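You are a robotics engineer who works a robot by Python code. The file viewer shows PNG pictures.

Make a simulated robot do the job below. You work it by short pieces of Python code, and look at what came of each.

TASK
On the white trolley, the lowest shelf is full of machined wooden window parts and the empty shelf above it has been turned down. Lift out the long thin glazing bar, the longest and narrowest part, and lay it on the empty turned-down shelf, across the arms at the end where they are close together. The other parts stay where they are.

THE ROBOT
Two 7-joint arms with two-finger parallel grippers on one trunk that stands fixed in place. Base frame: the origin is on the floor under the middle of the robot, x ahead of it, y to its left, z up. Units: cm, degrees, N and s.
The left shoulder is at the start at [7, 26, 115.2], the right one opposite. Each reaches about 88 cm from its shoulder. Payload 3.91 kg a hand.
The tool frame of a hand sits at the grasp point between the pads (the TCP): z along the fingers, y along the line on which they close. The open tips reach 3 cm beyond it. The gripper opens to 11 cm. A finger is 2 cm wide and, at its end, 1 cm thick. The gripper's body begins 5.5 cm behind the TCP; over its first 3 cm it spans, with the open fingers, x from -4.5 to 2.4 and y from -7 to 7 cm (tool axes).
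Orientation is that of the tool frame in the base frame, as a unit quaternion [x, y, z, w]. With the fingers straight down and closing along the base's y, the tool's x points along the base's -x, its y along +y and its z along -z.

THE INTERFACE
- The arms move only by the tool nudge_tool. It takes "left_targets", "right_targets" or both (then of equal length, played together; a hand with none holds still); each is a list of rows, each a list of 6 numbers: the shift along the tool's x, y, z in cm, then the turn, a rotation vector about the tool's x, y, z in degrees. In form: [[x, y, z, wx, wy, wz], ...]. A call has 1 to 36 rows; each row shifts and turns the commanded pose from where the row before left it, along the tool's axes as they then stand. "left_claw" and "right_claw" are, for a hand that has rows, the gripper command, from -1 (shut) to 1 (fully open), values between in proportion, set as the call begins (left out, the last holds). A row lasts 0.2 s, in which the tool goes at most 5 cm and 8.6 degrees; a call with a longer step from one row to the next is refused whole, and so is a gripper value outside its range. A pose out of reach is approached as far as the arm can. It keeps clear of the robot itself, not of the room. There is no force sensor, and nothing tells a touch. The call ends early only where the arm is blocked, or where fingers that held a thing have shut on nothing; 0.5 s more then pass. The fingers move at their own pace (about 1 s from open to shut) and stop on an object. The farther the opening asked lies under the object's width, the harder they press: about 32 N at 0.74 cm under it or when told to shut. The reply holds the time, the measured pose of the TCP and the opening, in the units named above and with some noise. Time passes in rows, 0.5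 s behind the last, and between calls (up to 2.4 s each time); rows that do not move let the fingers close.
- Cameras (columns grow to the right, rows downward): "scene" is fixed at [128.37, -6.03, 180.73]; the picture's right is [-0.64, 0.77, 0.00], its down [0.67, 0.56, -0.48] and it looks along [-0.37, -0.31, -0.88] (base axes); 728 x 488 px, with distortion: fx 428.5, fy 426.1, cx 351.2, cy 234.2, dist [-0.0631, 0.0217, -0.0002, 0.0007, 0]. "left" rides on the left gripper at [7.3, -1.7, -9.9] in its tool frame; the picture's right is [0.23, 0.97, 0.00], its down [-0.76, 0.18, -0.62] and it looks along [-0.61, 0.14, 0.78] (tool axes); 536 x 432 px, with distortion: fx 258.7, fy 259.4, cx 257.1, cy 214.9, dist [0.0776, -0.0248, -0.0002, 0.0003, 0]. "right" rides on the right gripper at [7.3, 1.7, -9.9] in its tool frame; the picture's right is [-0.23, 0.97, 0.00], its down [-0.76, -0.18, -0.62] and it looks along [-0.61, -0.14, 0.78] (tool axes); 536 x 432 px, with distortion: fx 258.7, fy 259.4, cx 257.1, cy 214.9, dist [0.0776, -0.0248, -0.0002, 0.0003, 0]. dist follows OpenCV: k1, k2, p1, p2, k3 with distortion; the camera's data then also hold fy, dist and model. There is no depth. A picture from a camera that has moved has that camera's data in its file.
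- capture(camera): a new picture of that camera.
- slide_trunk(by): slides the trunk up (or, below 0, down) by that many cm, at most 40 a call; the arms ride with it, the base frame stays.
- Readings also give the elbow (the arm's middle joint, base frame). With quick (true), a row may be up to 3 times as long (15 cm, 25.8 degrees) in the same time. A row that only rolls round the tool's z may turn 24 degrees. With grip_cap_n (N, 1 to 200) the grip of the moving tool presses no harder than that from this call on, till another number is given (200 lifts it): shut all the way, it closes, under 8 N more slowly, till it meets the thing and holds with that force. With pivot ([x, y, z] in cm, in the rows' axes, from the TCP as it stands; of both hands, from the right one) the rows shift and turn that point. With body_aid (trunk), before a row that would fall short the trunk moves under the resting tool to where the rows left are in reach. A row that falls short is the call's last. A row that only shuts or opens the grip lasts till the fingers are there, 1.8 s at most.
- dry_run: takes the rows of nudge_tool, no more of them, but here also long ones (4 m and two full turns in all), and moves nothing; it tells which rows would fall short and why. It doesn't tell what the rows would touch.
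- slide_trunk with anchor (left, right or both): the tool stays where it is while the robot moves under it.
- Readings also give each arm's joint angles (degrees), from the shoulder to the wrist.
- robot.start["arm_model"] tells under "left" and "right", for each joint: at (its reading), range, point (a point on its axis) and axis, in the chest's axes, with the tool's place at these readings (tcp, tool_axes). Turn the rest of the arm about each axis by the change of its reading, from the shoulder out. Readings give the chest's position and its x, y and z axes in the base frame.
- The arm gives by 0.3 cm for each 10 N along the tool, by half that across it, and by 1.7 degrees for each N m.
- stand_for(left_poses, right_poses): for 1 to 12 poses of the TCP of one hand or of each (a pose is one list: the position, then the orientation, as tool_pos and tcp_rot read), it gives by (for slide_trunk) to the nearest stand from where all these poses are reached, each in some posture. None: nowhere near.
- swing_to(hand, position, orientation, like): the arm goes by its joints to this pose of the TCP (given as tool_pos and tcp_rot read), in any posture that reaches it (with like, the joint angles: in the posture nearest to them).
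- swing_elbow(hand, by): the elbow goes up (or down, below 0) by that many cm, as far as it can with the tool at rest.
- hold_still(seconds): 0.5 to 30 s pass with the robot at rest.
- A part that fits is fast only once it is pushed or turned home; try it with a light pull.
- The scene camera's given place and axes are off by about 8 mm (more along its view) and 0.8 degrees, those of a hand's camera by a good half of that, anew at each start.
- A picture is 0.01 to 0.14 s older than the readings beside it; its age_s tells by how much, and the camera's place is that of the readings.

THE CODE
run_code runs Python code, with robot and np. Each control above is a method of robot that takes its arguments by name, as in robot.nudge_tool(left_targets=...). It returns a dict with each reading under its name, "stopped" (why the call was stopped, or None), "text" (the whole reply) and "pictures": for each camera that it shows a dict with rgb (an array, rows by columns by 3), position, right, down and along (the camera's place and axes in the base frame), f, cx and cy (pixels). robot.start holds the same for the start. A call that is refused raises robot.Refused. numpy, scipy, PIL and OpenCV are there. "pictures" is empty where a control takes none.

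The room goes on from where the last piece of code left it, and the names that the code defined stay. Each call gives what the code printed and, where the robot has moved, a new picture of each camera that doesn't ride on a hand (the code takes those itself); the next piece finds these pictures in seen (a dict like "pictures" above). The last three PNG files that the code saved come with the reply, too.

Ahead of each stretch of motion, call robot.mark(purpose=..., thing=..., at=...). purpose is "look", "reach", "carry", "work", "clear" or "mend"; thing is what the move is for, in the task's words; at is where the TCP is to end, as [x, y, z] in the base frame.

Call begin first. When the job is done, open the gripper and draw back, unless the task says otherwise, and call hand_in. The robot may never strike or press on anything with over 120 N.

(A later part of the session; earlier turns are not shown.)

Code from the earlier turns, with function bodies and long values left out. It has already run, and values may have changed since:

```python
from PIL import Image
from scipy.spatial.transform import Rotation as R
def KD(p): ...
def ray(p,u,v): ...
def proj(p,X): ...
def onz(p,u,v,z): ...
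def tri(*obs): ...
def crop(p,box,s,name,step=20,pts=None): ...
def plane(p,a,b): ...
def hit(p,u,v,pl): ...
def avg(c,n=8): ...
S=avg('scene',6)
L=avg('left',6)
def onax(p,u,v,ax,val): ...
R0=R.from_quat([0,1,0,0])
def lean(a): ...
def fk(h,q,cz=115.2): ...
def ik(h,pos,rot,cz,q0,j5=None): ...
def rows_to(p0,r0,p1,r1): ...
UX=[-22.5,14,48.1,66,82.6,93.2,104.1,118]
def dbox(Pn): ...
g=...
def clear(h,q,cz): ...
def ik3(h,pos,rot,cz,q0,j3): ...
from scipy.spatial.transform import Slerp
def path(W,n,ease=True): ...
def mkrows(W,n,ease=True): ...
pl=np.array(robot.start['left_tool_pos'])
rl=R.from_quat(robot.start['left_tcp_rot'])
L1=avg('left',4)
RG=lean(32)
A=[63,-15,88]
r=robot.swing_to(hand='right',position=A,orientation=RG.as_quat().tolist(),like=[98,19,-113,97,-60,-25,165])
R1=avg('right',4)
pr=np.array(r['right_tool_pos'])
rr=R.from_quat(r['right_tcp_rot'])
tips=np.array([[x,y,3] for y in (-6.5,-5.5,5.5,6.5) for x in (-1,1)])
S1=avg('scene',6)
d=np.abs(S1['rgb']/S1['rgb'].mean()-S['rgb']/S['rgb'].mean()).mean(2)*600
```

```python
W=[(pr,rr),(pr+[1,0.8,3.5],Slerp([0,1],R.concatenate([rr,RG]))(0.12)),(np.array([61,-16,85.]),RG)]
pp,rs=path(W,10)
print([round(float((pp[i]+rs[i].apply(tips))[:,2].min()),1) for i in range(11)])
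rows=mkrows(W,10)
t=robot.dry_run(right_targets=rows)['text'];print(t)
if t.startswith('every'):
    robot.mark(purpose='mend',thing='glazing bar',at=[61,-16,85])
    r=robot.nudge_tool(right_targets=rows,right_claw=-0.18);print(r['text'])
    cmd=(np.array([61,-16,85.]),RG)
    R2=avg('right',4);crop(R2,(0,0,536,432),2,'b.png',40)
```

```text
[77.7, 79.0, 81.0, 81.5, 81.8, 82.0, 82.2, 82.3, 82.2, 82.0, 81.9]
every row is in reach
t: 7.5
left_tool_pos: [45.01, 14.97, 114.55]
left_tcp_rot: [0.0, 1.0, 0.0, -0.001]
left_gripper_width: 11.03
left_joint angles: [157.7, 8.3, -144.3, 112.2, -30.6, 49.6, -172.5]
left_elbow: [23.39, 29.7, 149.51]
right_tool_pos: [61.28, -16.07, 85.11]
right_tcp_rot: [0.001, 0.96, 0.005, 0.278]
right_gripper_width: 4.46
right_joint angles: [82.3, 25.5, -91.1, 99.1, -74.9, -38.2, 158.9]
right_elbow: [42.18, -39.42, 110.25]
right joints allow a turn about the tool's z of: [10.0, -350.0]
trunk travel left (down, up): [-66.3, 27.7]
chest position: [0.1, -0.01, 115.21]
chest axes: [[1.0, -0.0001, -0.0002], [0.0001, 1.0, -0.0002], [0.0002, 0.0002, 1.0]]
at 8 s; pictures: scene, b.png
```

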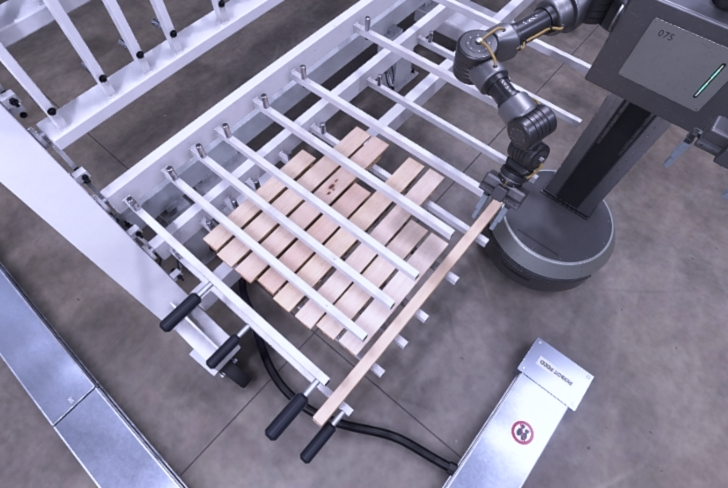

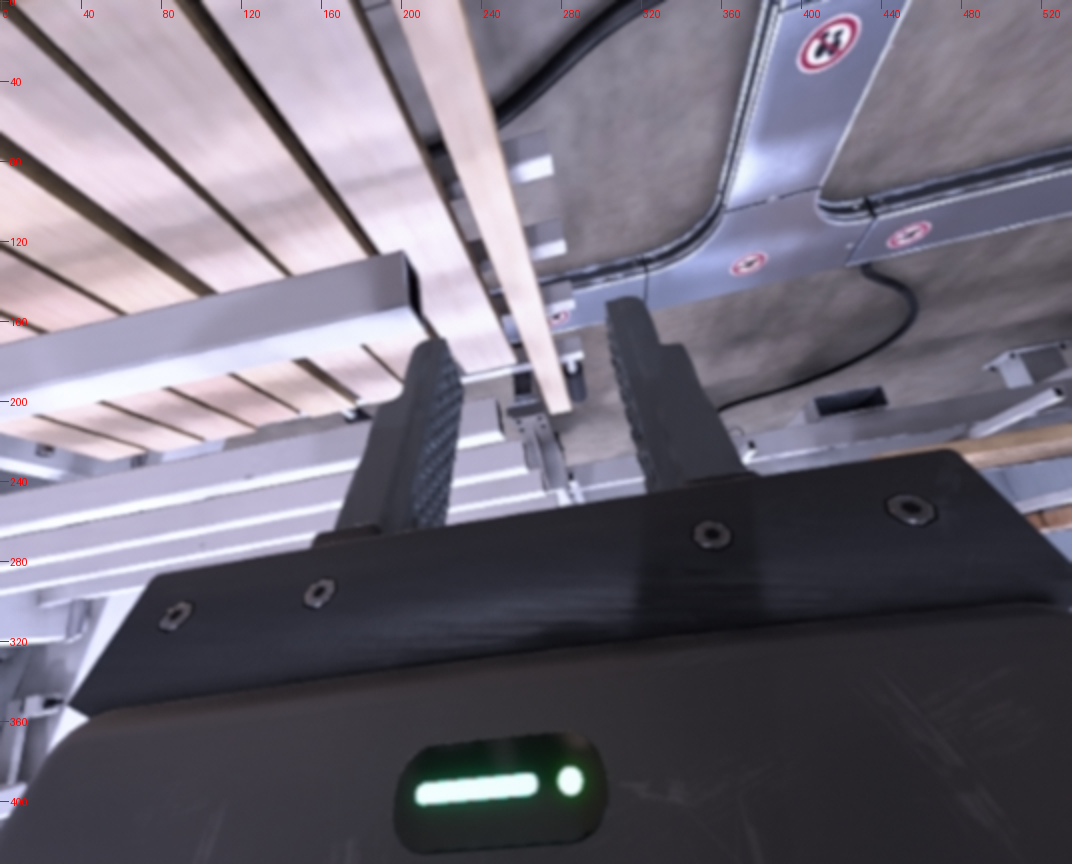

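```python
print('far end',onz(R2,275,206,61),onz(R2,285,204.5,61),tri((S,312,416.7),(R2,275,206)),tri((S,321.5,424.7),(R2,285,204.5)))
print('u2 tip',tri((S,454.5,229.7),(R2,205,152.5),(L1,38,142)))
print('u1 tip far top',tri((L,173.5,83.5),(L1,3.5,39),(R1,297.5,48)))
BOX=[(np.array([x,-95,75.4]),np.array([x+2.4,-20.8,78.1])) for x in UX]
g=np.r_[g,[[x,y,z] for x in (-1,1) for y in (-4,4) for z in (-4,0,3)]]
def cur(r): return np.array(r['right_tool_pos']),R.from_quat(r['right_tcp_rot'])
PG=np.array([64.7,-18.8,66.])
W=[cur(r),(np.array([61.3,-16.6,73]),RG),(PG,RG)]
pp,rs=path(W,10);q=np.array(r['right_joint angles'])
ok=True
for i in range(11):
    q,e=ik3('right',pp[i],rs[i],115.2,q,-91);c=clear('right',q,115.2);print(pp[i],c.round(1));ok&=c.min()>1.3
rows=mkrows(W,10);t=robot.dry_run(right_targets=rows)['text'];print(t)
if ok and t.startswith('every'):
    robot.mark(purpose='reach',thing='glazing bar',at=[68.4,-19,60])
    r=robot.nudge_tool(right_targets=rows);print(r['text'])
    R3=avg('right',6);crop(R3,(130,0,430,290),4,'b.png',20)
    L3=avg('left',3);crop(L3,(0,0,200,230),4,'a.png',20)
```

```text
far end [124.07 -19.67  61.  ] [124.45 -16.6   61.  ] (array([126.61, -20.39,  60.09]), [0.55, 0.55]) (array([126.46, -17.18,  60.28]), [0.53, 0.53])
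u2 tip (array([ 66.18, -20.68,  77.99]), [0.4, 0.45, 0.1])
u1 tip far top (array([ 50.47, -21.21,  77.97]), [0.21, 0.17, 0.07])
[ 61.28 -16.07  85.11] [27.3 26.  19.  13.4  5.5]
[ 61.28 -16.07  84.17] [26.6 25.1 18.1 12.6  4.7]
[ 61.28 -16.1   82.5 ] [25.4 23.3 16.5 11.1  3.4]
[ 61.28 -16.16  80.25] [23.8 20.9 14.3  9.1  2.4]
[ 61.29 -16.27  77.63] [22.  18.1 11.8  6.9  2.3]
[ 61.29 -16.45  74.89] [20.3 15.2  9.1  4.8  3.4]
[ 61.36 -16.69  72.24] [18.9 12.3  6.6  3.2  3.4]
[ 62.14 -17.24  69.91] [17.8  9.8  4.3  2.4  3. ]
[ 63.25 -17.92  68.03] [17.   7.9  2.7  2.   2. ]
[ 64.18 -18.48  66.72] [16.5  6.7  1.9  1.8  1.8]
[ 64.7 -18.8  66. ] [16.2  6.   1.6  1.8  1.6]
every row is in reach
t: 9.9
left_tool_pos: [45.02, 14.93, 114.51]
left_tcp_rot: [0.0, 1.0, 0.0, -0.001]
left_gripper_width: 11.03
left_joint angles: [157.7, 8.3, -144.3, 112.2, -30.6, 49.5, -172.5]
left_elbow: [23.39, 29.7, 149.51]
right_tool_pos: [64.8, -18.91, 66.07]
right_tcp_rot: [0.001, 0.962, 0.001, 0.274]
right_gripper_width: 4.46
right_joint angles: [66.0, 22.7, -102.2, 72.2, -36.6, -36.5, 126.9]
right_elbow: [39.96, -37.88, 100.01]
right joints allow a turn about the tool's z of: [190.0, -330.0]
trunk travel left (down, up): [-66.3, 27.7]
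chest position: [0.1, -0.04, 115.23]
chest axes: [[1.0, 0.0, -0.0002], [0.0, 1.0, 0.0001], [0.0002, -0.0001, 1.0]]
at 10 s; pictures: scene, b.png, a.png
```

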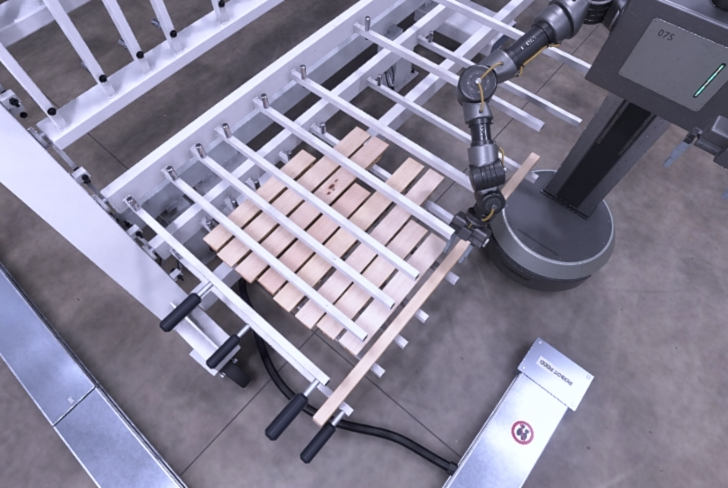

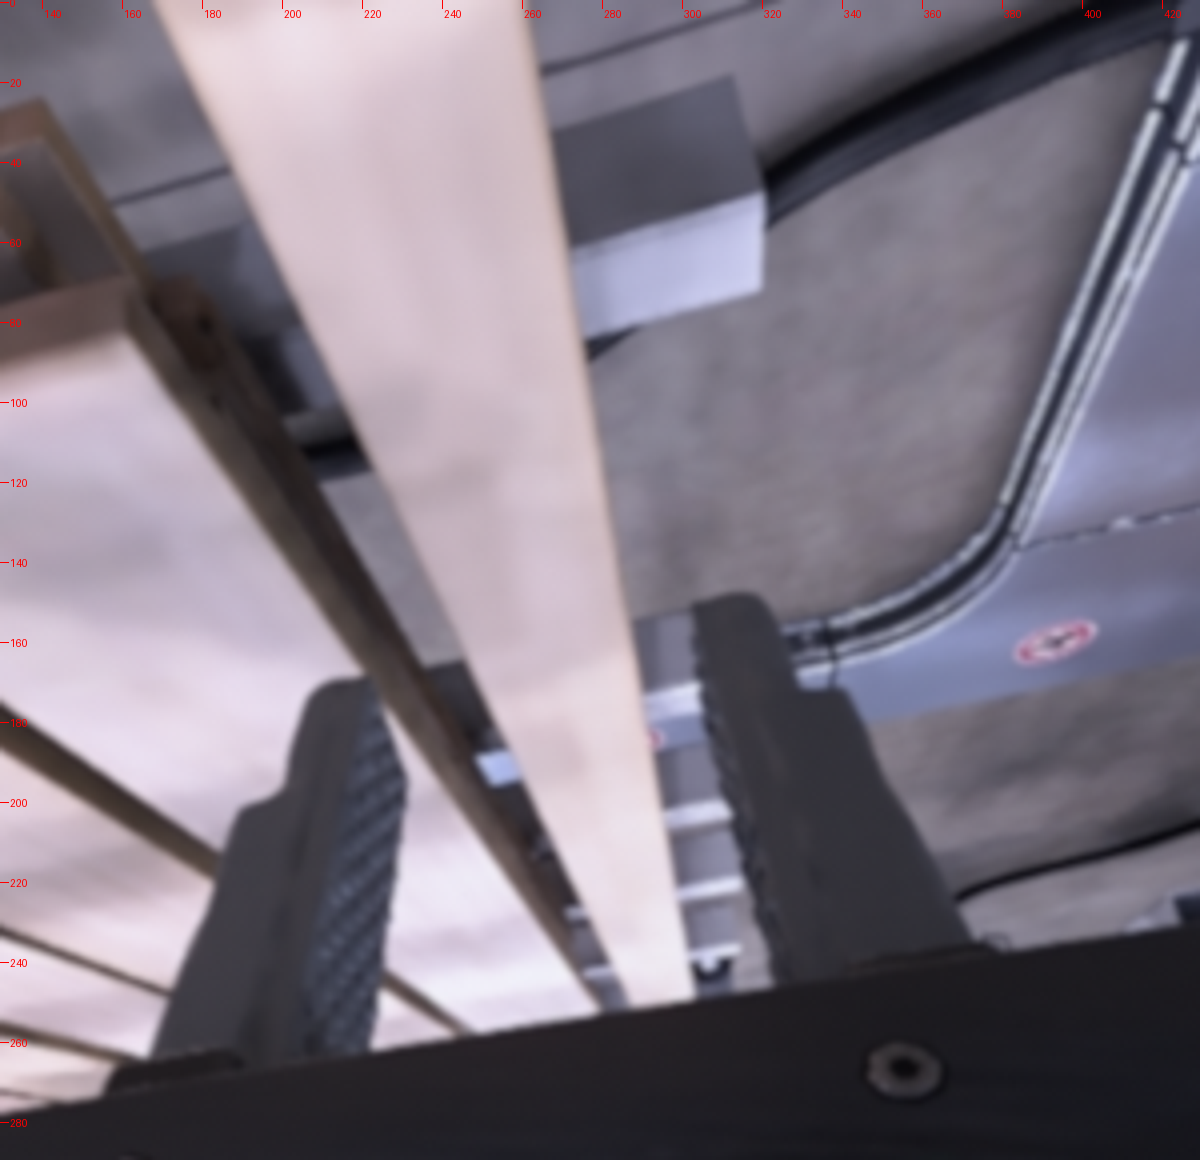

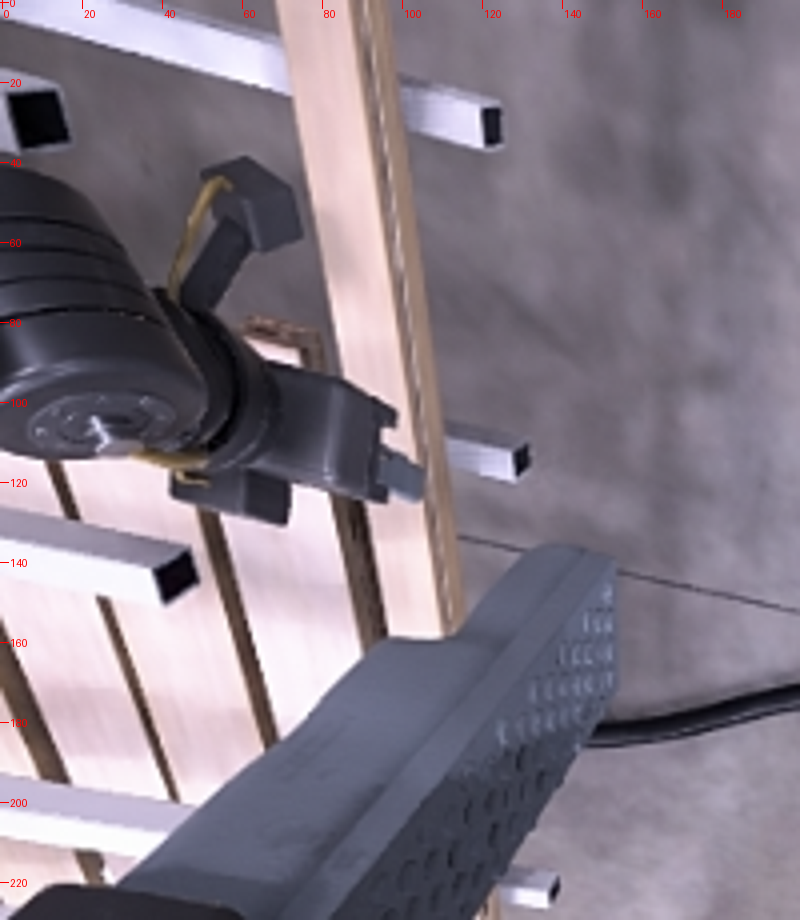

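```python
p,rt=cur(r)
print(R3['position'])
for z in (60.7,61):
  print('z',z)
  for n,uvs in dict(barm=[(168,0),(218,103),(247,166),(286,248)],barp=[(262,0),(275.5,85),(288,155),(303,246)],board=[(160,82),(190,125),(220,167),(277,248)]).items():
    print(n,[onz(R3,*uv,z).round(2).tolist() for uv in uvs])
print('board corner',tri((R3,160,82),(L,184.5,114.5),(L1,75,88),(S,448,243)))
print('low3',tri((R3,320.5,47),(L,220,134.5),(L1,128,113),(S,459,277)))
def intool(pic,u,v,x,p,rt):
    o,d=ray(pic,u,v);o=rt.inv().apply(o-p);d=rt.inv().apply(d);return (o+d*(x-o[0])/d[0]).round(2)
for n,uv in dict(m_in_tip=(222,170),m_in_base=(203,258),m_out_tip=(206,175),m_out_step=(200,196),m_out_step2=(189,202),m_out_base=(167,262),p_in_tip=(302.5,151),p_in_base=(327,243),p_out_tip=(322,152),p_out_step=(329,170),p_out_step2=(341.5,172),p_out_base=(372,234)).items():
    print(n,intool(R3,*uv,1.0,p,rt),intool(R3,*uv,0.6,p,rt))
print('board lower edge',onz(R3,208,117,56),onz(R3,235,165,56),onax(R3,140,24,0,61.2),onax(R3,178,70,1,-22.5))
```

```text
[ 53.31 -17.21  70.39]
z 60.7
barm [[58.59, -19.96, 60.7], [63.08, -19.88, 60.7], [69.24, -19.89, 60.7], [98.61, -19.76, 60.7]]
barp [[59.38, -17.02, 60.7], [62.91, -17.02, 60.7], [68.98, -16.92, 60.7], [99.24, -16.79, 60.7]]
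board [[61.24, -21.83, 60.7], [64.06, -21.79, 60.7], [68.63, -21.7, 60.7], [97.42, -21.23, 60.7]]
z 61
barm [[58.43, -19.87, 61.0], [62.78, -19.8, 61.0], [68.75, -19.81, 61.0], [97.21, -19.68, 61.0]]
barp [[59.19, -17.03, 61.0], [62.61, -17.02, 61.0], [68.49, -16.93, 61.0], [97.82, -16.8, 61.0]]
board [[61.0, -21.68, 61.0], [63.73, -21.65, 61.0], [68.15, -21.56, 61.0], [96.06, -21.1, 61.0]]
board corner (array([ 61.22, -22.32,  60.82]), [0.5, 0.4, 0.23, 0.24])
low3 (array([ 66.12, -13.85,  55.61]), [0.06, 0.31, 0.23, 0.18])
m_in_tip [ 1.   -1.82  3.22] [ 0.6  -2.04  4.02]
m_in_base [ 1.   -1.83 -3.3 ] [ 0.6  -2.05 -2.91]
m_out_tip [ 1.   -2.74  3.02] [ 0.6  -3.01  3.81]
m_out_step [ 1.   -2.72  0.96] [ 0.6  -2.99  1.61]
m_out_step2 [ 1.   -3.22  0.61] [ 0.6  -3.53  1.24]
m_out_base [ 1.   -3.26 -3.2 ] [ 0.6  -3.56 -2.79]
p_in_tip [1.   2.72 3.41] [0.6  2.78 4.22]
p_in_base [ 1.    2.57 -3.55] [ 0.6   2.63 -3.17]
p_out_tip [1.   3.64 2.82] [0.6  3.76 3.6 ]
p_out_step [1.   3.6  0.95] [0.6  3.72 1.61]
p_out_step2 [1.   4.06 0.57] [0.6  4.21 1.21]
p_out_base [ 1.    4.01 -3.46] [ 0.6   4.16 -3.08]
board lower edge [ 68.9  -22.37  56.  ] [ 76.28 -22.32  56.  ] [ 61.2  -22.76  56.96] [ 64.41 -22.5   56.28]
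at 10 s; pictures: none, as the robot has not moved
```

```python
p,rt=cur(r)
GP=np.array([68.1,-18.67,59.7])
W=[(p,rt),(np.array([65.7,-18.69,64.4]),rt),(GP,rt)]
rows=mkrows(W,8);t=robot.dry_run(right_targets=rows)['text'];print(t)
if t.startswith('every'):
    robot.mark(purpose='reach',thing='glazing bar',at=GP.tolist())
    r=robot.nudge_tool(right_targets=rows,right_claw=-0.30);print(r['text'])
    R4=avg('right',4);crop(R4,(0,0,536,432),2,'b.png',40)
    L4=avg('left',3);crop(L4,(0,0,200,230),4,'a.png',20)
```

```text
every row is in reach
t: 11.4
left_tool_pos: [45.0, 14.94, 114.51]
left_tcp_rot: [0.0, 1.0, 0.0, -0.001]
left_gripper_width: 11.03
left_joint angles: [157.7, 8.3, -144.3, 112.2, -30.6, 49.5, -172.5]
left_elbow: [23.5, 29.66, 149.23]
right_tool_pos: [66.1, -18.56, 63.26]
right_tcp_rot: [0.001, 0.961, 0.0, 0.276]
right_gripper_width: 3.86
right_joint angles: [63.6, 19.0, -102.9, 62.9, -32.1, -32.7, 122.5]
right_elbow: [39.56, -35.55, 98.1]
right joints allow a turn about the tool's z of: [190.0, -330.0]
trunk travel left (down, up): [-66.3, 27.7]
chest position: [0.08, -0.03, 115.23]
chest axes: [[1.0, 0.0, -0.0001], [0.0, 1.0, 0.0], [0.0001, 0.0, 1.0]]
stopped in row 6 (right hand): the arm was blocked; the commanded pose is now the measured one
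at 11 s; pictures: scene, b.png, a.png
```

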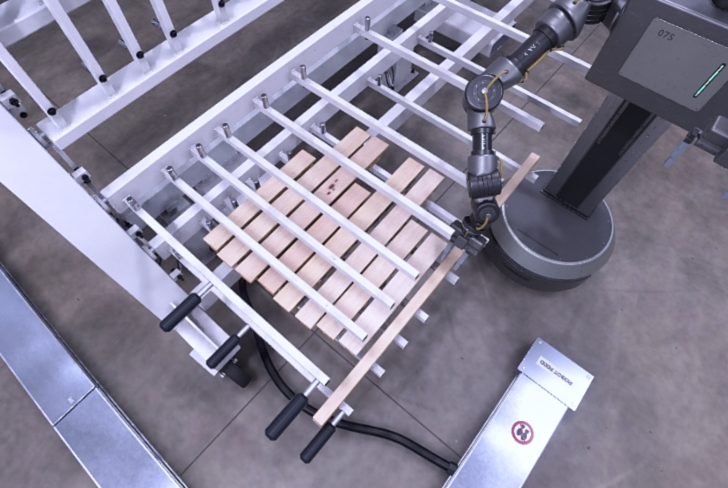

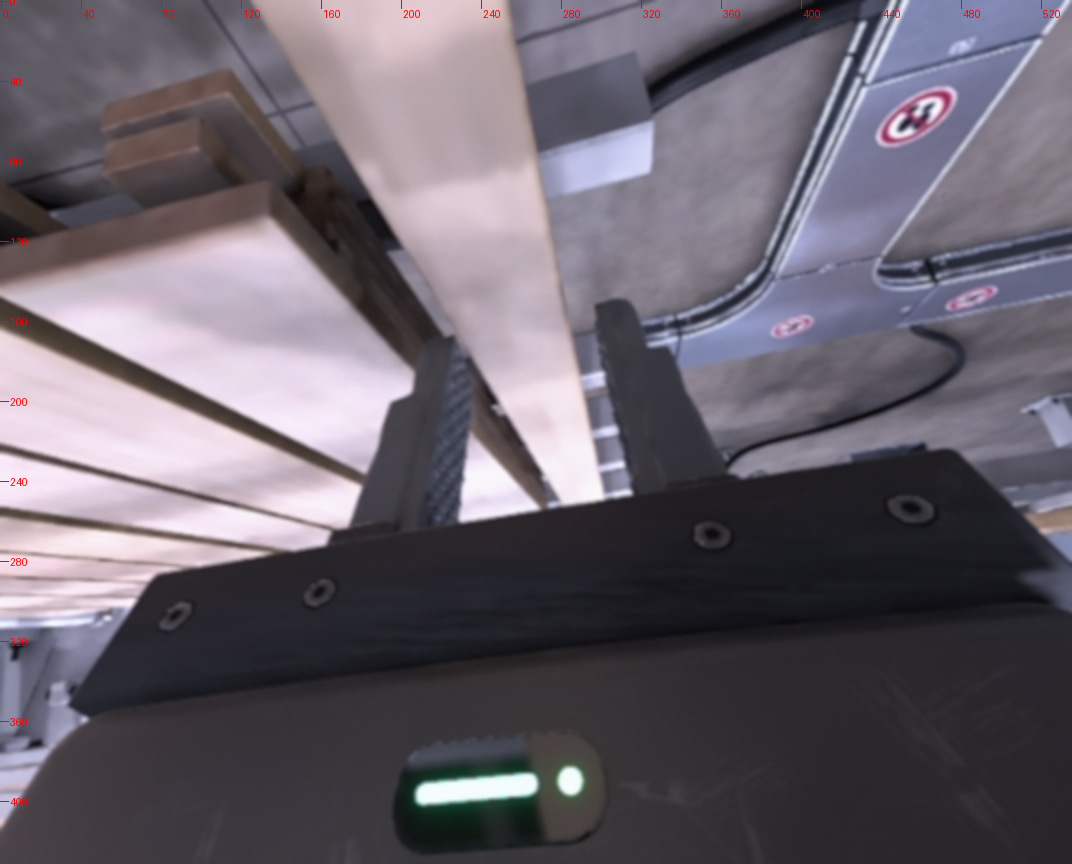

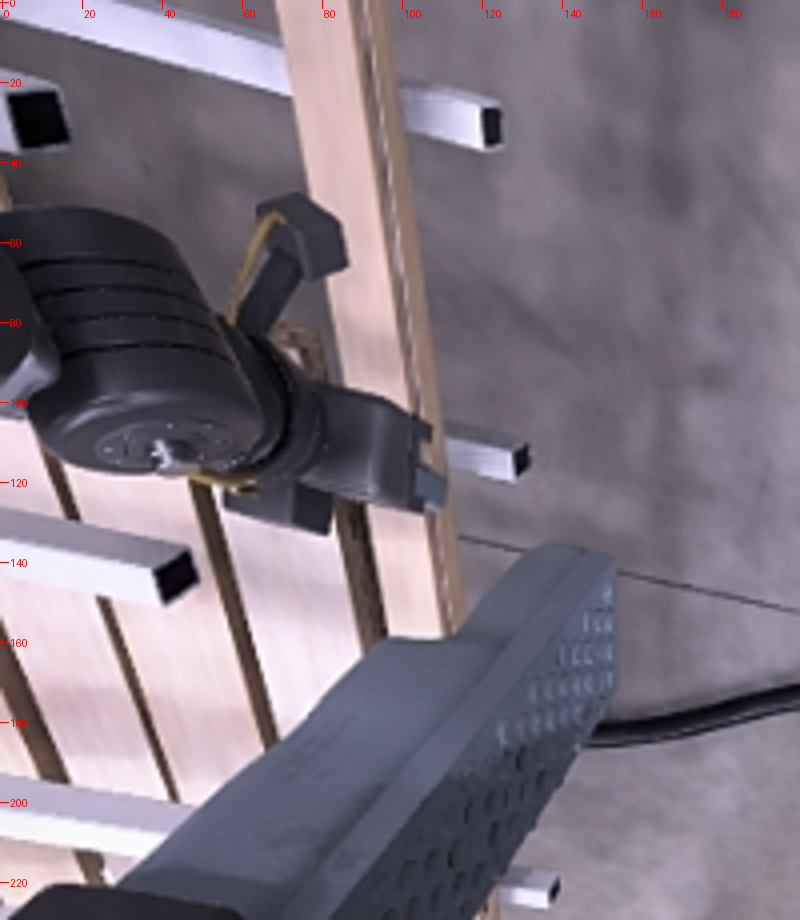

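```python
p,rt=cur(r)
crop(R4,(170,110,350,260),7,'b.png',10)
def edges(pic,v,u0,u1,sign):
    row=pic['rgb'][v,:,0];d=np.gradient(row)*sign;k=u0+np.argmax(d[u0:u1]);a,b,c=d[k-1:k+2];return k+0.5*(a-c)/(a-2*b+c)
E={}
for n,(a,b,sg) in dict(barm=((134,0),(281,252),1),barp=((255,0),(301,248),-1),board=((135,108),(273,252),-1)).items():
    vs=[10,60,100,130,150,215,240] if n!='board' else [120,140,160,175,230,245]
    E[n]=[]
    for v in vs:
        u=int(a[0]+(b[0]-a[0])*(v-a[1])/(b[1]-a[1]));E[n].append((edges(R4,v,u-5,u+6,sg),v))
    for z in (60.3,60.7): print(n,z,[onz(R4,*uv,z)[:2].round(2).tolist() for uv in E[n]])
print('corner',tri((R3,160,82),(R4,135,108)),tri((R3,160,82),(R4,135,108),(R1,247,126)))
print('low3',tri((R3,320.5,47),(R4,326,60)))
print(p+rt.apply([[1,-1.93,3],[1,-2.9,3],[1,1.93,3]]))
```

```text
barm 60.3 [[58.87, -19.89], [60.24, -19.97], [61.84, -20.01], [63.6, -19.91], [65.14, -19.91], [75.12, -19.95], [84.35, -20.17]]
barm 60.7 [[58.65, -19.72], [59.95, -19.8], [61.46, -19.84], [63.13, -19.74], [64.58, -19.75], [74.02, -19.78], [82.76, -19.99]]
barp 60.3 [[59.64, -16.99], [61.12, -16.98], [62.82, -17.0], [64.64, -17.02], [66.25, -17.06], [76.81, -16.94], [86.75, -16.84]]
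barp 60.7 [[59.38, -16.99], [60.77, -16.97], [62.39, -16.99], [64.11, -17.01], [65.63, -17.05], [75.62, -16.94], [85.02, -16.84]]
board 60.3 [[62.31, -21.89], [63.61, -21.9], [65.31, -21.87], [66.94, -21.85], [78.86, -21.67], [86.09, -21.6]]
board 60.7 [[61.9, -21.62], [63.14, -21.63], [64.74, -21.6], [66.28, -21.59], [77.56, -21.42], [84.4, -21.34]]
corner (array([ 62.06, -22.25,  59.79]), [0.06, 0.06]) (array([ 62.27, -22.3 ,  59.7 ]), [0.17, 0.04, 0.21])
low3 (array([ 65.27, -14.08,  56.52]), [0.02, 0.02])
[[ 66.84 -20.49  60.19]
 [ 66.84 -21.46  60.18]
 [ 66.85 -16.63  60.19]]
at 11 s; pictures: b.png
```

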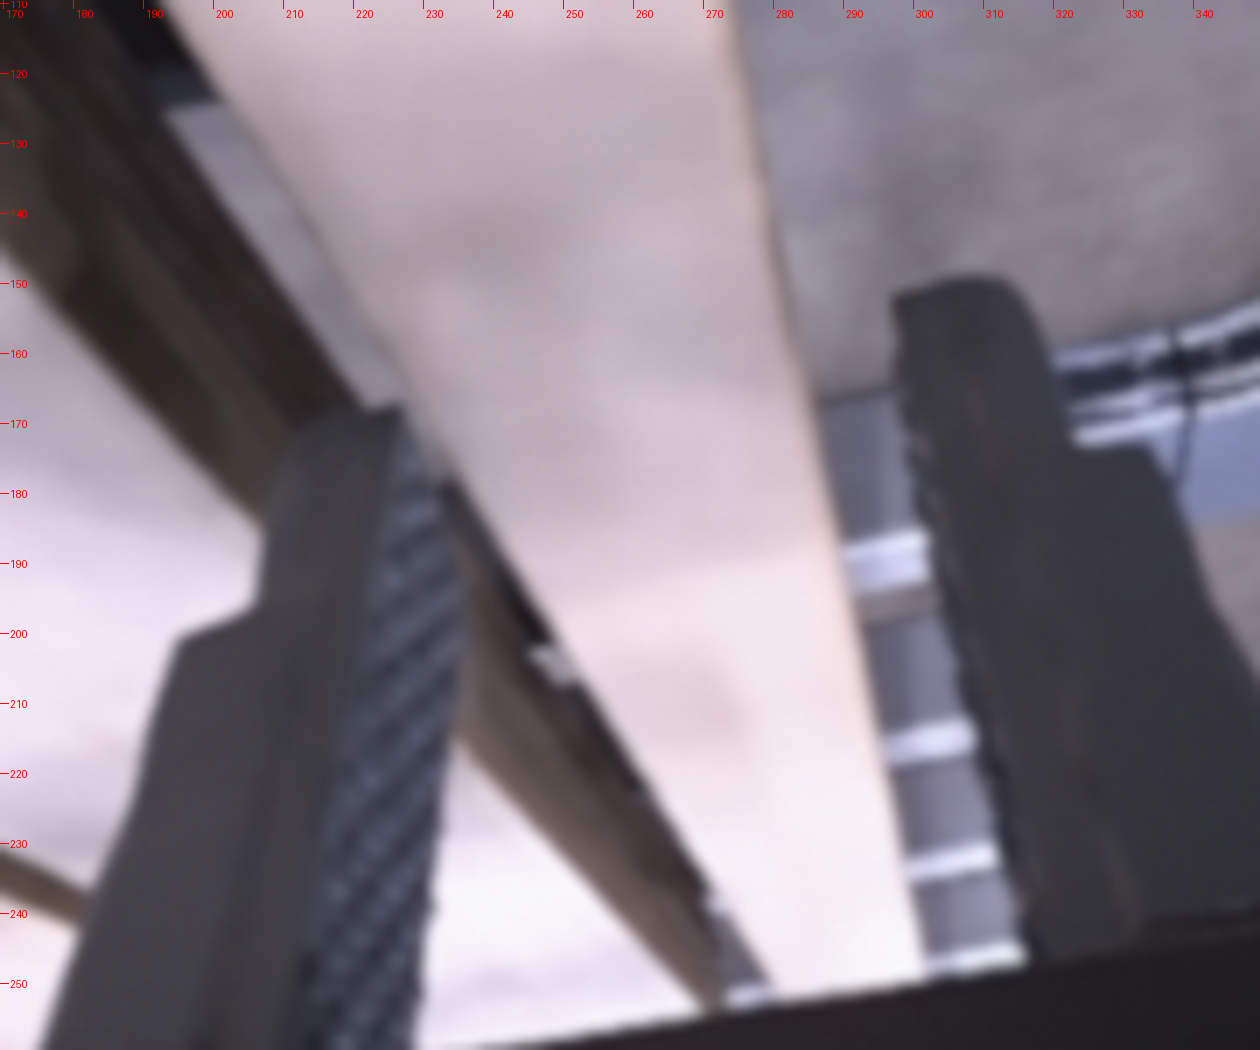

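```python
p,rt=cur(r)
GP=np.array([68.1,-18.87,59.5])
m=p+[-0.05,-0.36,0.2]
rows=mkrows([(p,rt),(m,rt)],2,False)+mkrows([(m,rt),(GP,rt)],7)
robot.mark(purpose='mend',thing='glazing bar',at=GP.tolist())
r=robot.nudge_tool(right_targets=rows);print(r['text'])
R5=avg('right',4);crop(R5,(0,0,536,432),2,'b.png',40)
L5=avg('left',3);crop(L5,(0,0,200,230),4,'a.png',20)
```

```text
t: 13.7
left_tool_pos: [45.01, 14.93, 114.52]
left_tcp_rot: [0.0, 1.0, 0.0, -0.001]
left_gripper_width: 11.03
left_joint angles: [157.7, 8.3, -144.3, 112.2, -30.6, 49.5, -172.5]
left_elbow: [23.5, 29.66, 149.23]
right_tool_pos: [68.19, -18.85, 59.55]
right_tcp_rot: [0.0, 0.961, 0.0, 0.275]
right_gripper_width: 3.86
right_joint angles: [59.9, 13.1, -103.5, 46.6, -26.6, -24.6, 116.3]
right_elbow: [39.12, -31.51, 96.02]
right joints allow a turn about the tool's z of: [190.0, -320.0]
trunk travel left (down, up): [-66.3, 27.7]
chest position: [0.08, -0.04, 115.23]
chest axes: [[1.0, 0.0, -0.0001], [0.0, 1.0, 0.0001], [0.0001, -0.0001, 1.0]]
at 14 s; pictures: scene, b.png, a.png
```

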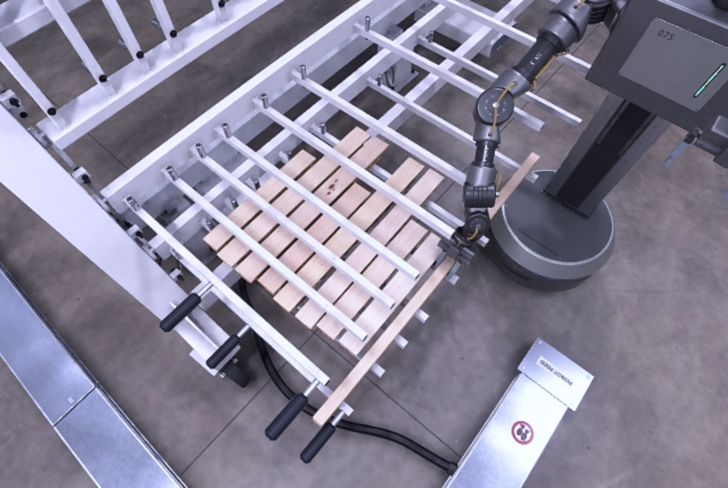

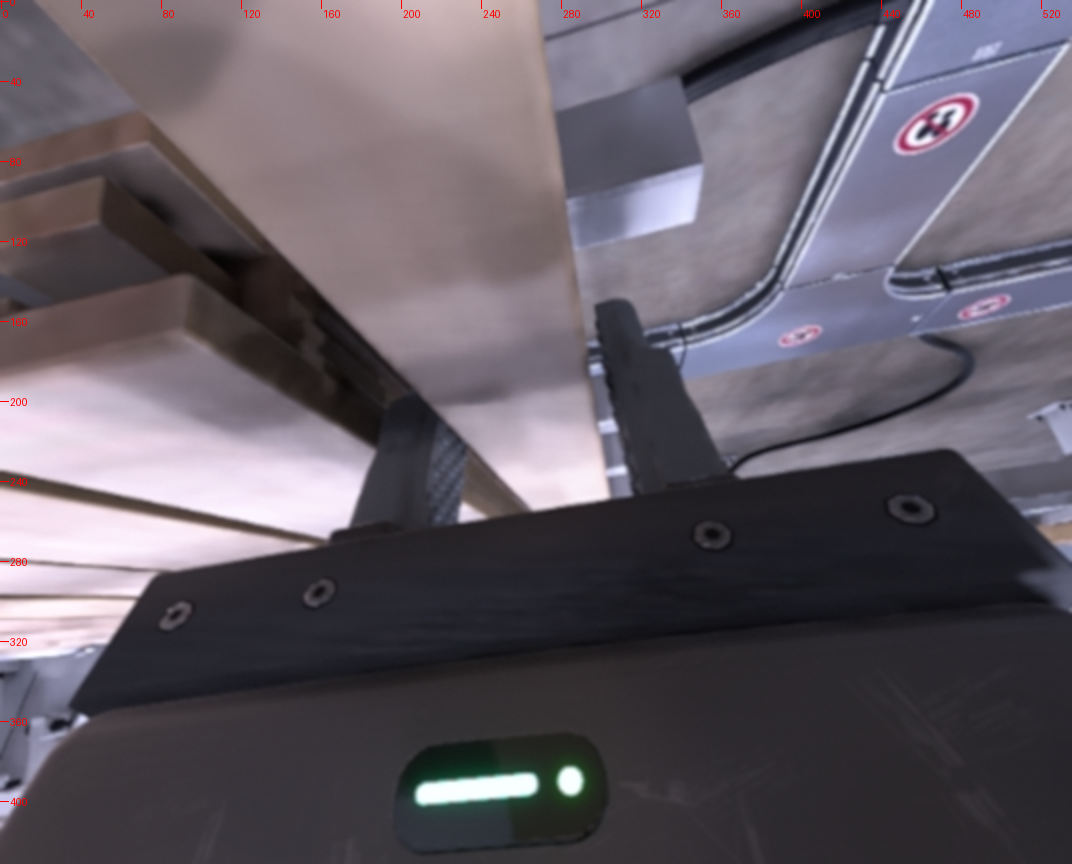

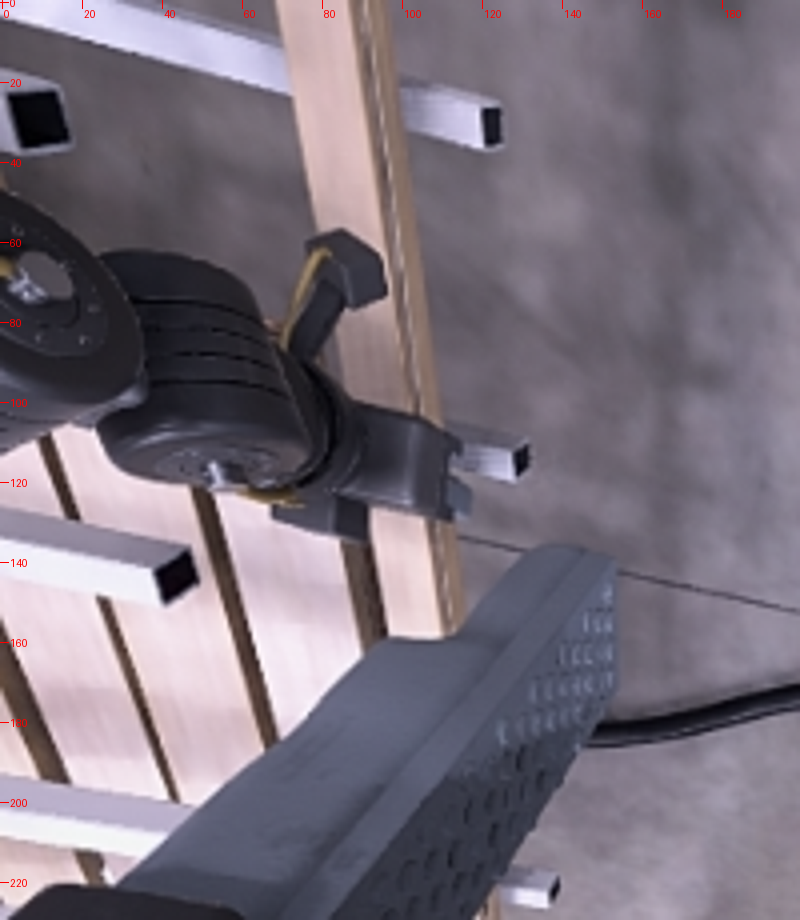

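```python
robot.mark(purpose='reach',thing='glazing bar',at=GP.tolist())
r=robot.nudge_tool(right_targets=[[0,0,0,0,0,0]],right_claw=-1);print(r['right_tool_pos'],r['right_tcp_rot'],r['right_gripper_width'],r['stopped'])
pg,rg=cur(r)
R6=avg('right',2)
if 2.2<r['right_gripper_width']<3.5:
    m=pg+[0,2.5,3]
    robot.mark(purpose='carry',thing='glazing bar',at=[68.2,-38,82])
    r=robot.nudge_tool(right_targets=mkrows([(pg,rg),(pg+[0,0.25,1.2],rg),(m,rg)],7));print(r['text'])
    R7=avg('right',3);crop(R7,(0,0,536,432),2,'b.png',40)
    L7=avg('left',3);crop(L7,(0,0,200,260),4,'a.png',20)
    S7=avg('scene',3)
    ends=np.array([onz(S,*uv,60.5) for uv in [(531.5,151.3),(539.7,155.5),(312,416.7),(321.5,424.7)]])
    p,rt=cur(r)
    crop(S7,(280,120,600,470),4,'c.png',20,proj(S7,ends+p-pg))
```

```text
[68.21, -18.89, 59.54] [0.001, 0.961, 0.0, 0.276] 3.29 None
t: 17.2
left_tool_pos: [45.1, 14.92, 114.45]
left_tcp_rot: [0.0, 1.0, 0.0, -0.001]
left_gripper_width: 11.03
left_joint angles: [157.7, 8.3, -144.3, 112.2, -30.6, 49.6, -172.5]
left_elbow: [23.45, 29.53, 149.12]
right_tool_pos: [68.1, -16.49, 62.4]
right_tcp_rot: [0.0, 0.962, 0.001, 0.272]
right_gripper_width: 3.29
right_joint angles: [63.1, 13.3, -102.5, 53.1, -32.0, -28.7, 120.6]
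right_elbow: [39.95, -31.51, 97.64]
right joints allow a turn about the tool's z of: [190.0, -330.0]
trunk travel left (down, up): [-66.3, 27.7]
chest position: [0.18, -0.01, 115.21]
chest axes: [[1.0, 0.0, -0.001], [0.0, 1.0, 0.0003], [0.001, -0.0003, 1.0]]
at 17 s; pictures: scene, b.png, a.png, c.png
```

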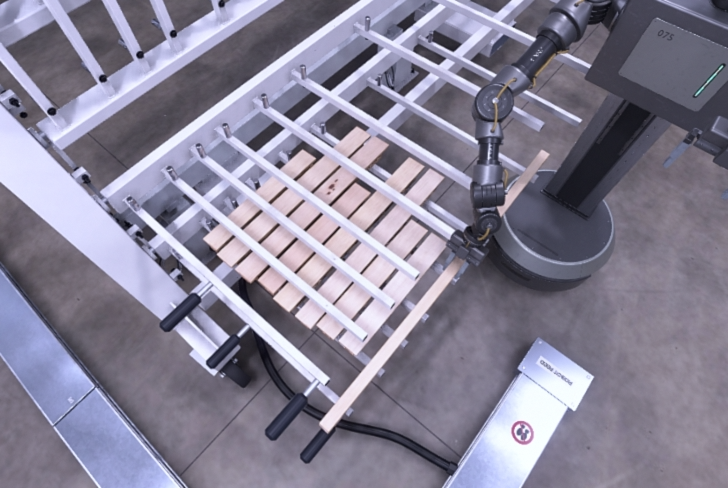

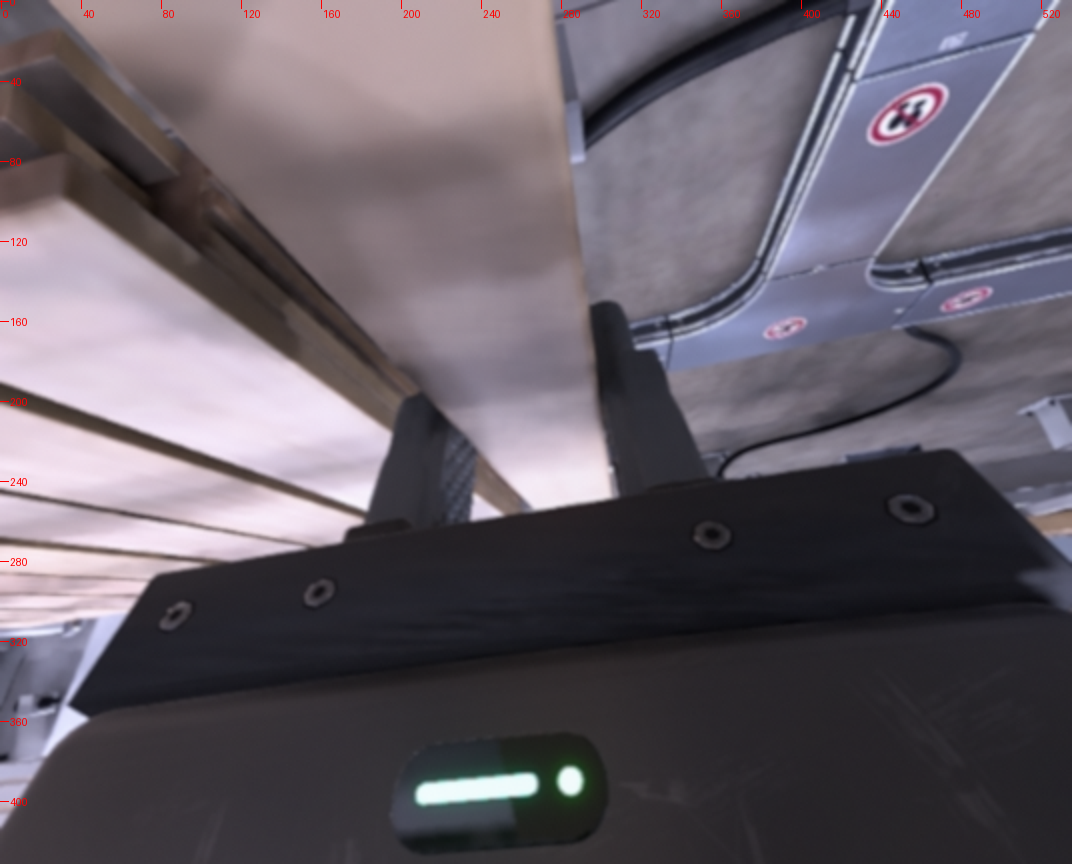

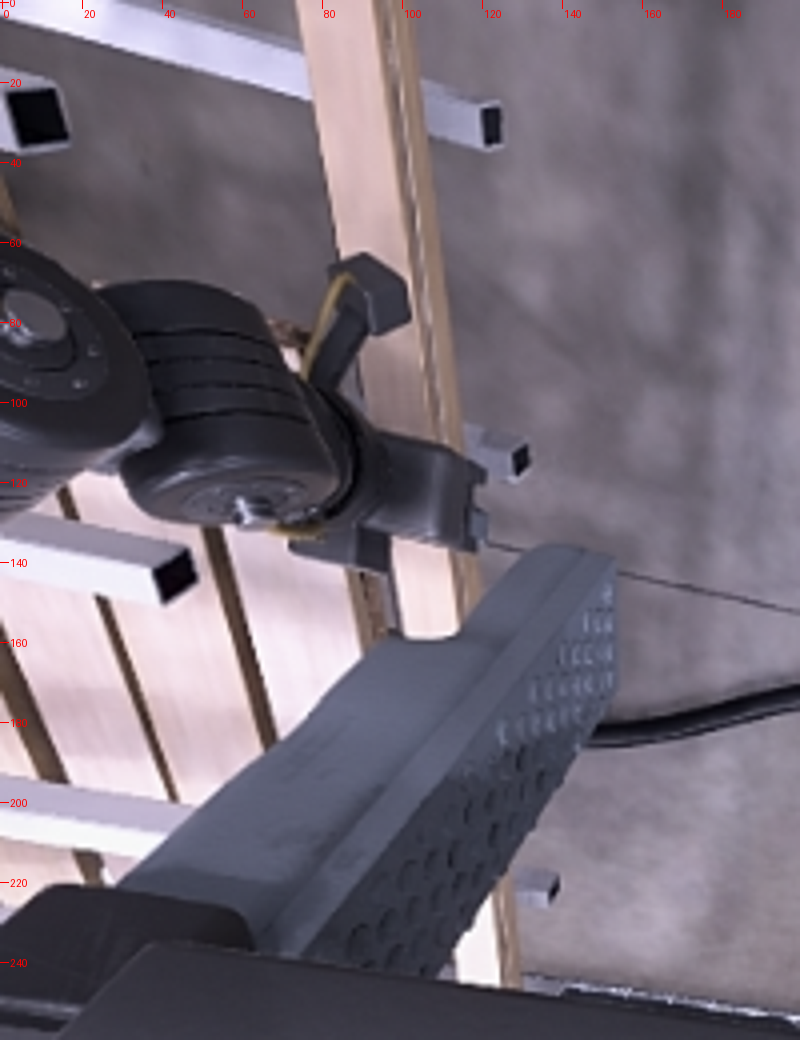

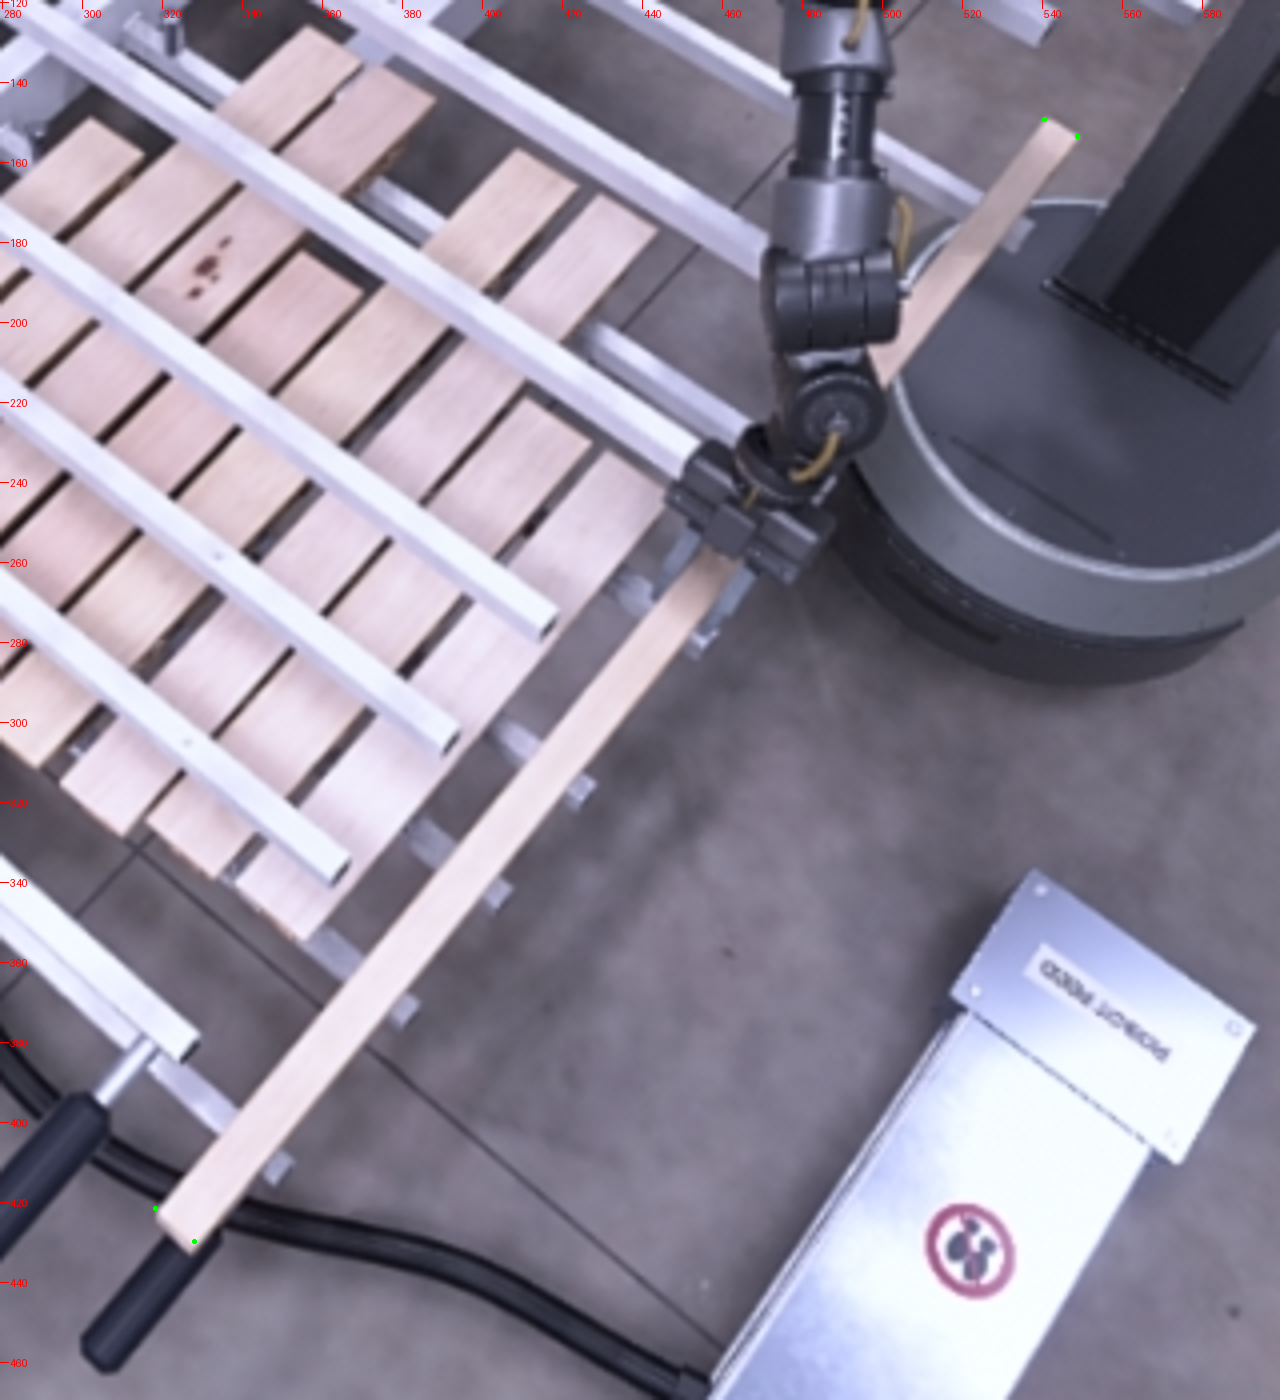

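```python
p,rt=cur(r)
W=[(p,rt)]+[(np.array(x,float),rg) for x in ([68.2,-12.3,65.5],[68.4,-10.8,71],[68.6,-11.8,80],[68.7,-15,85.3],[68.8,-21,87],[68.8,-31,86.7],[68.8,-37,84])]
n=32
pp,rs=path(W,n);q=np.array(r['right_joint angles']);ok=True
bar=np.array([[x,y,z] for x in np.arange(-58,58.1,1) for y in (-1.7,1.7) for z in (-4,-1.5,1.2)])
for i in range(0,n+1,2):
    q,e=ik3('right',pp[i],rs[i],115.2,q,-100);c=clear('right',q,115.2);cb=dbox(pp[i]+bar).min();print(pp[i],c.round(1),round(cb,1));ok&=min(c.min(),cb)>1.4
rows=mkrows(W,n);t=robot.dry_run(right_targets=rows)['text'];print(t)
if ok and t.startswith('every'):
    robot.mark(purpose='carry',thing='glazing bar',at=[68.8,-37,81.7])
    r=robot.nudge_tool(right_targets=rows);print(r['text'])
    R8=avg('right',3);crop(R8,(0,0,536,432),2,'b.png',40)
    S8=avg('scene',3);p,rt=cur(r)
    crop(S8,(200,60,600,420),3,'c.png',20,proj(S8,ends+p-pg))
```

```text
[ 68.1  -16.49  62.4 ] [15.2  4.5  3.6  2.4  2.6] 12.1
[ 68.12 -15.34  62.92] [15.4  5.1  4.3  3.   2.2] 11.9
[ 68.15 -13.7   63.94] [15.7  6.3  5.6  4.1  1.6] 11.6
[ 68.2  -12.23  65.63] [16.5  8.2  7.4  5.1  2.3] 11.0
[ 68.31 -11.16  68.46] [18.  11.2  9.5  6.1  2.9] 9.8
[ 68.43 -10.82  72.06] [20.3 14.8 11.6  6.9  3.3] 8.6
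[ 68.52 -11.15  76.06] [23.  18.6 14.2  8.3  4. ] 8.0
[ 68.6  -11.83  80.16] [26.  22.5 17.1 10.6  5.1] 7.3
[ 68.67 -13.89  84.28] [29.1 26.2 20.  13.1  4.4] 5.6
[ 68.75 -17.31  86.33] [30.7 27.8 21.2 14.   5.3] 4.6
[ 68.8  -21.64  87.  ] [31.4 28.3 21.5 14.3  5.9] 4.9
[ 68.8  -25.62  86.94] [31.4 28.1 21.5 14.2  5.9] 4.8
[ 68.8  -29.19  86.8 ] [31.3 27.9 21.4 14.1  5.7] 4.7
[ 68.8  -32.12  86.52] [31.2 27.5 21.1 13.8  5.5] 4.4
[ 68.8  -34.39  85.59] [31.  26.4 20.2 12.9  4.6] 3.5
[ 68.8  -36.01  84.63] [30.8 25.4 19.3 11.9  3.6] 2.5
[ 68.8 -37.   84. ] [30.6 24.7 18.7 11.3  3. ] 1.9
every row is in reach
t: 24.4
left_tool_pos: [45.13, 14.92, 114.43]
left_tcp_rot: [0.0, 1.0, 0.0, -0.001]
left_gripper_width: 11.03
left_joint angles: [157.7, 8.3, -144.3, 112.1, -30.6, 49.7, -172.6]
left_elbow: [23.51, 29.43, 149.04]
right_tool_pos: [68.57, -36.86, 84.13]
right_tcp_rot: [0.001, 0.959, -0.002, 0.283]
right_gripper_width: 3.29
right_joint angles: [77.9, 45.6, -85.4, 81.7, -55.4, -25.5, 116.8]
right_elbow: [34.91, -50.71, 109.46]
right joints allow a turn about the tool's z of: [60.0, -310.0]
trunk travel left (down, up): [-66.3, 27.7]
chest position: [0.24, 0.07, 115.13]
chest axes: [[1.0, 0.0, -0.0013], [0.0, 1.0, 0.0004], [0.0013, -0.0004, 1.0]]
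at 24 s; pictures: scene, b.png, c.png
```

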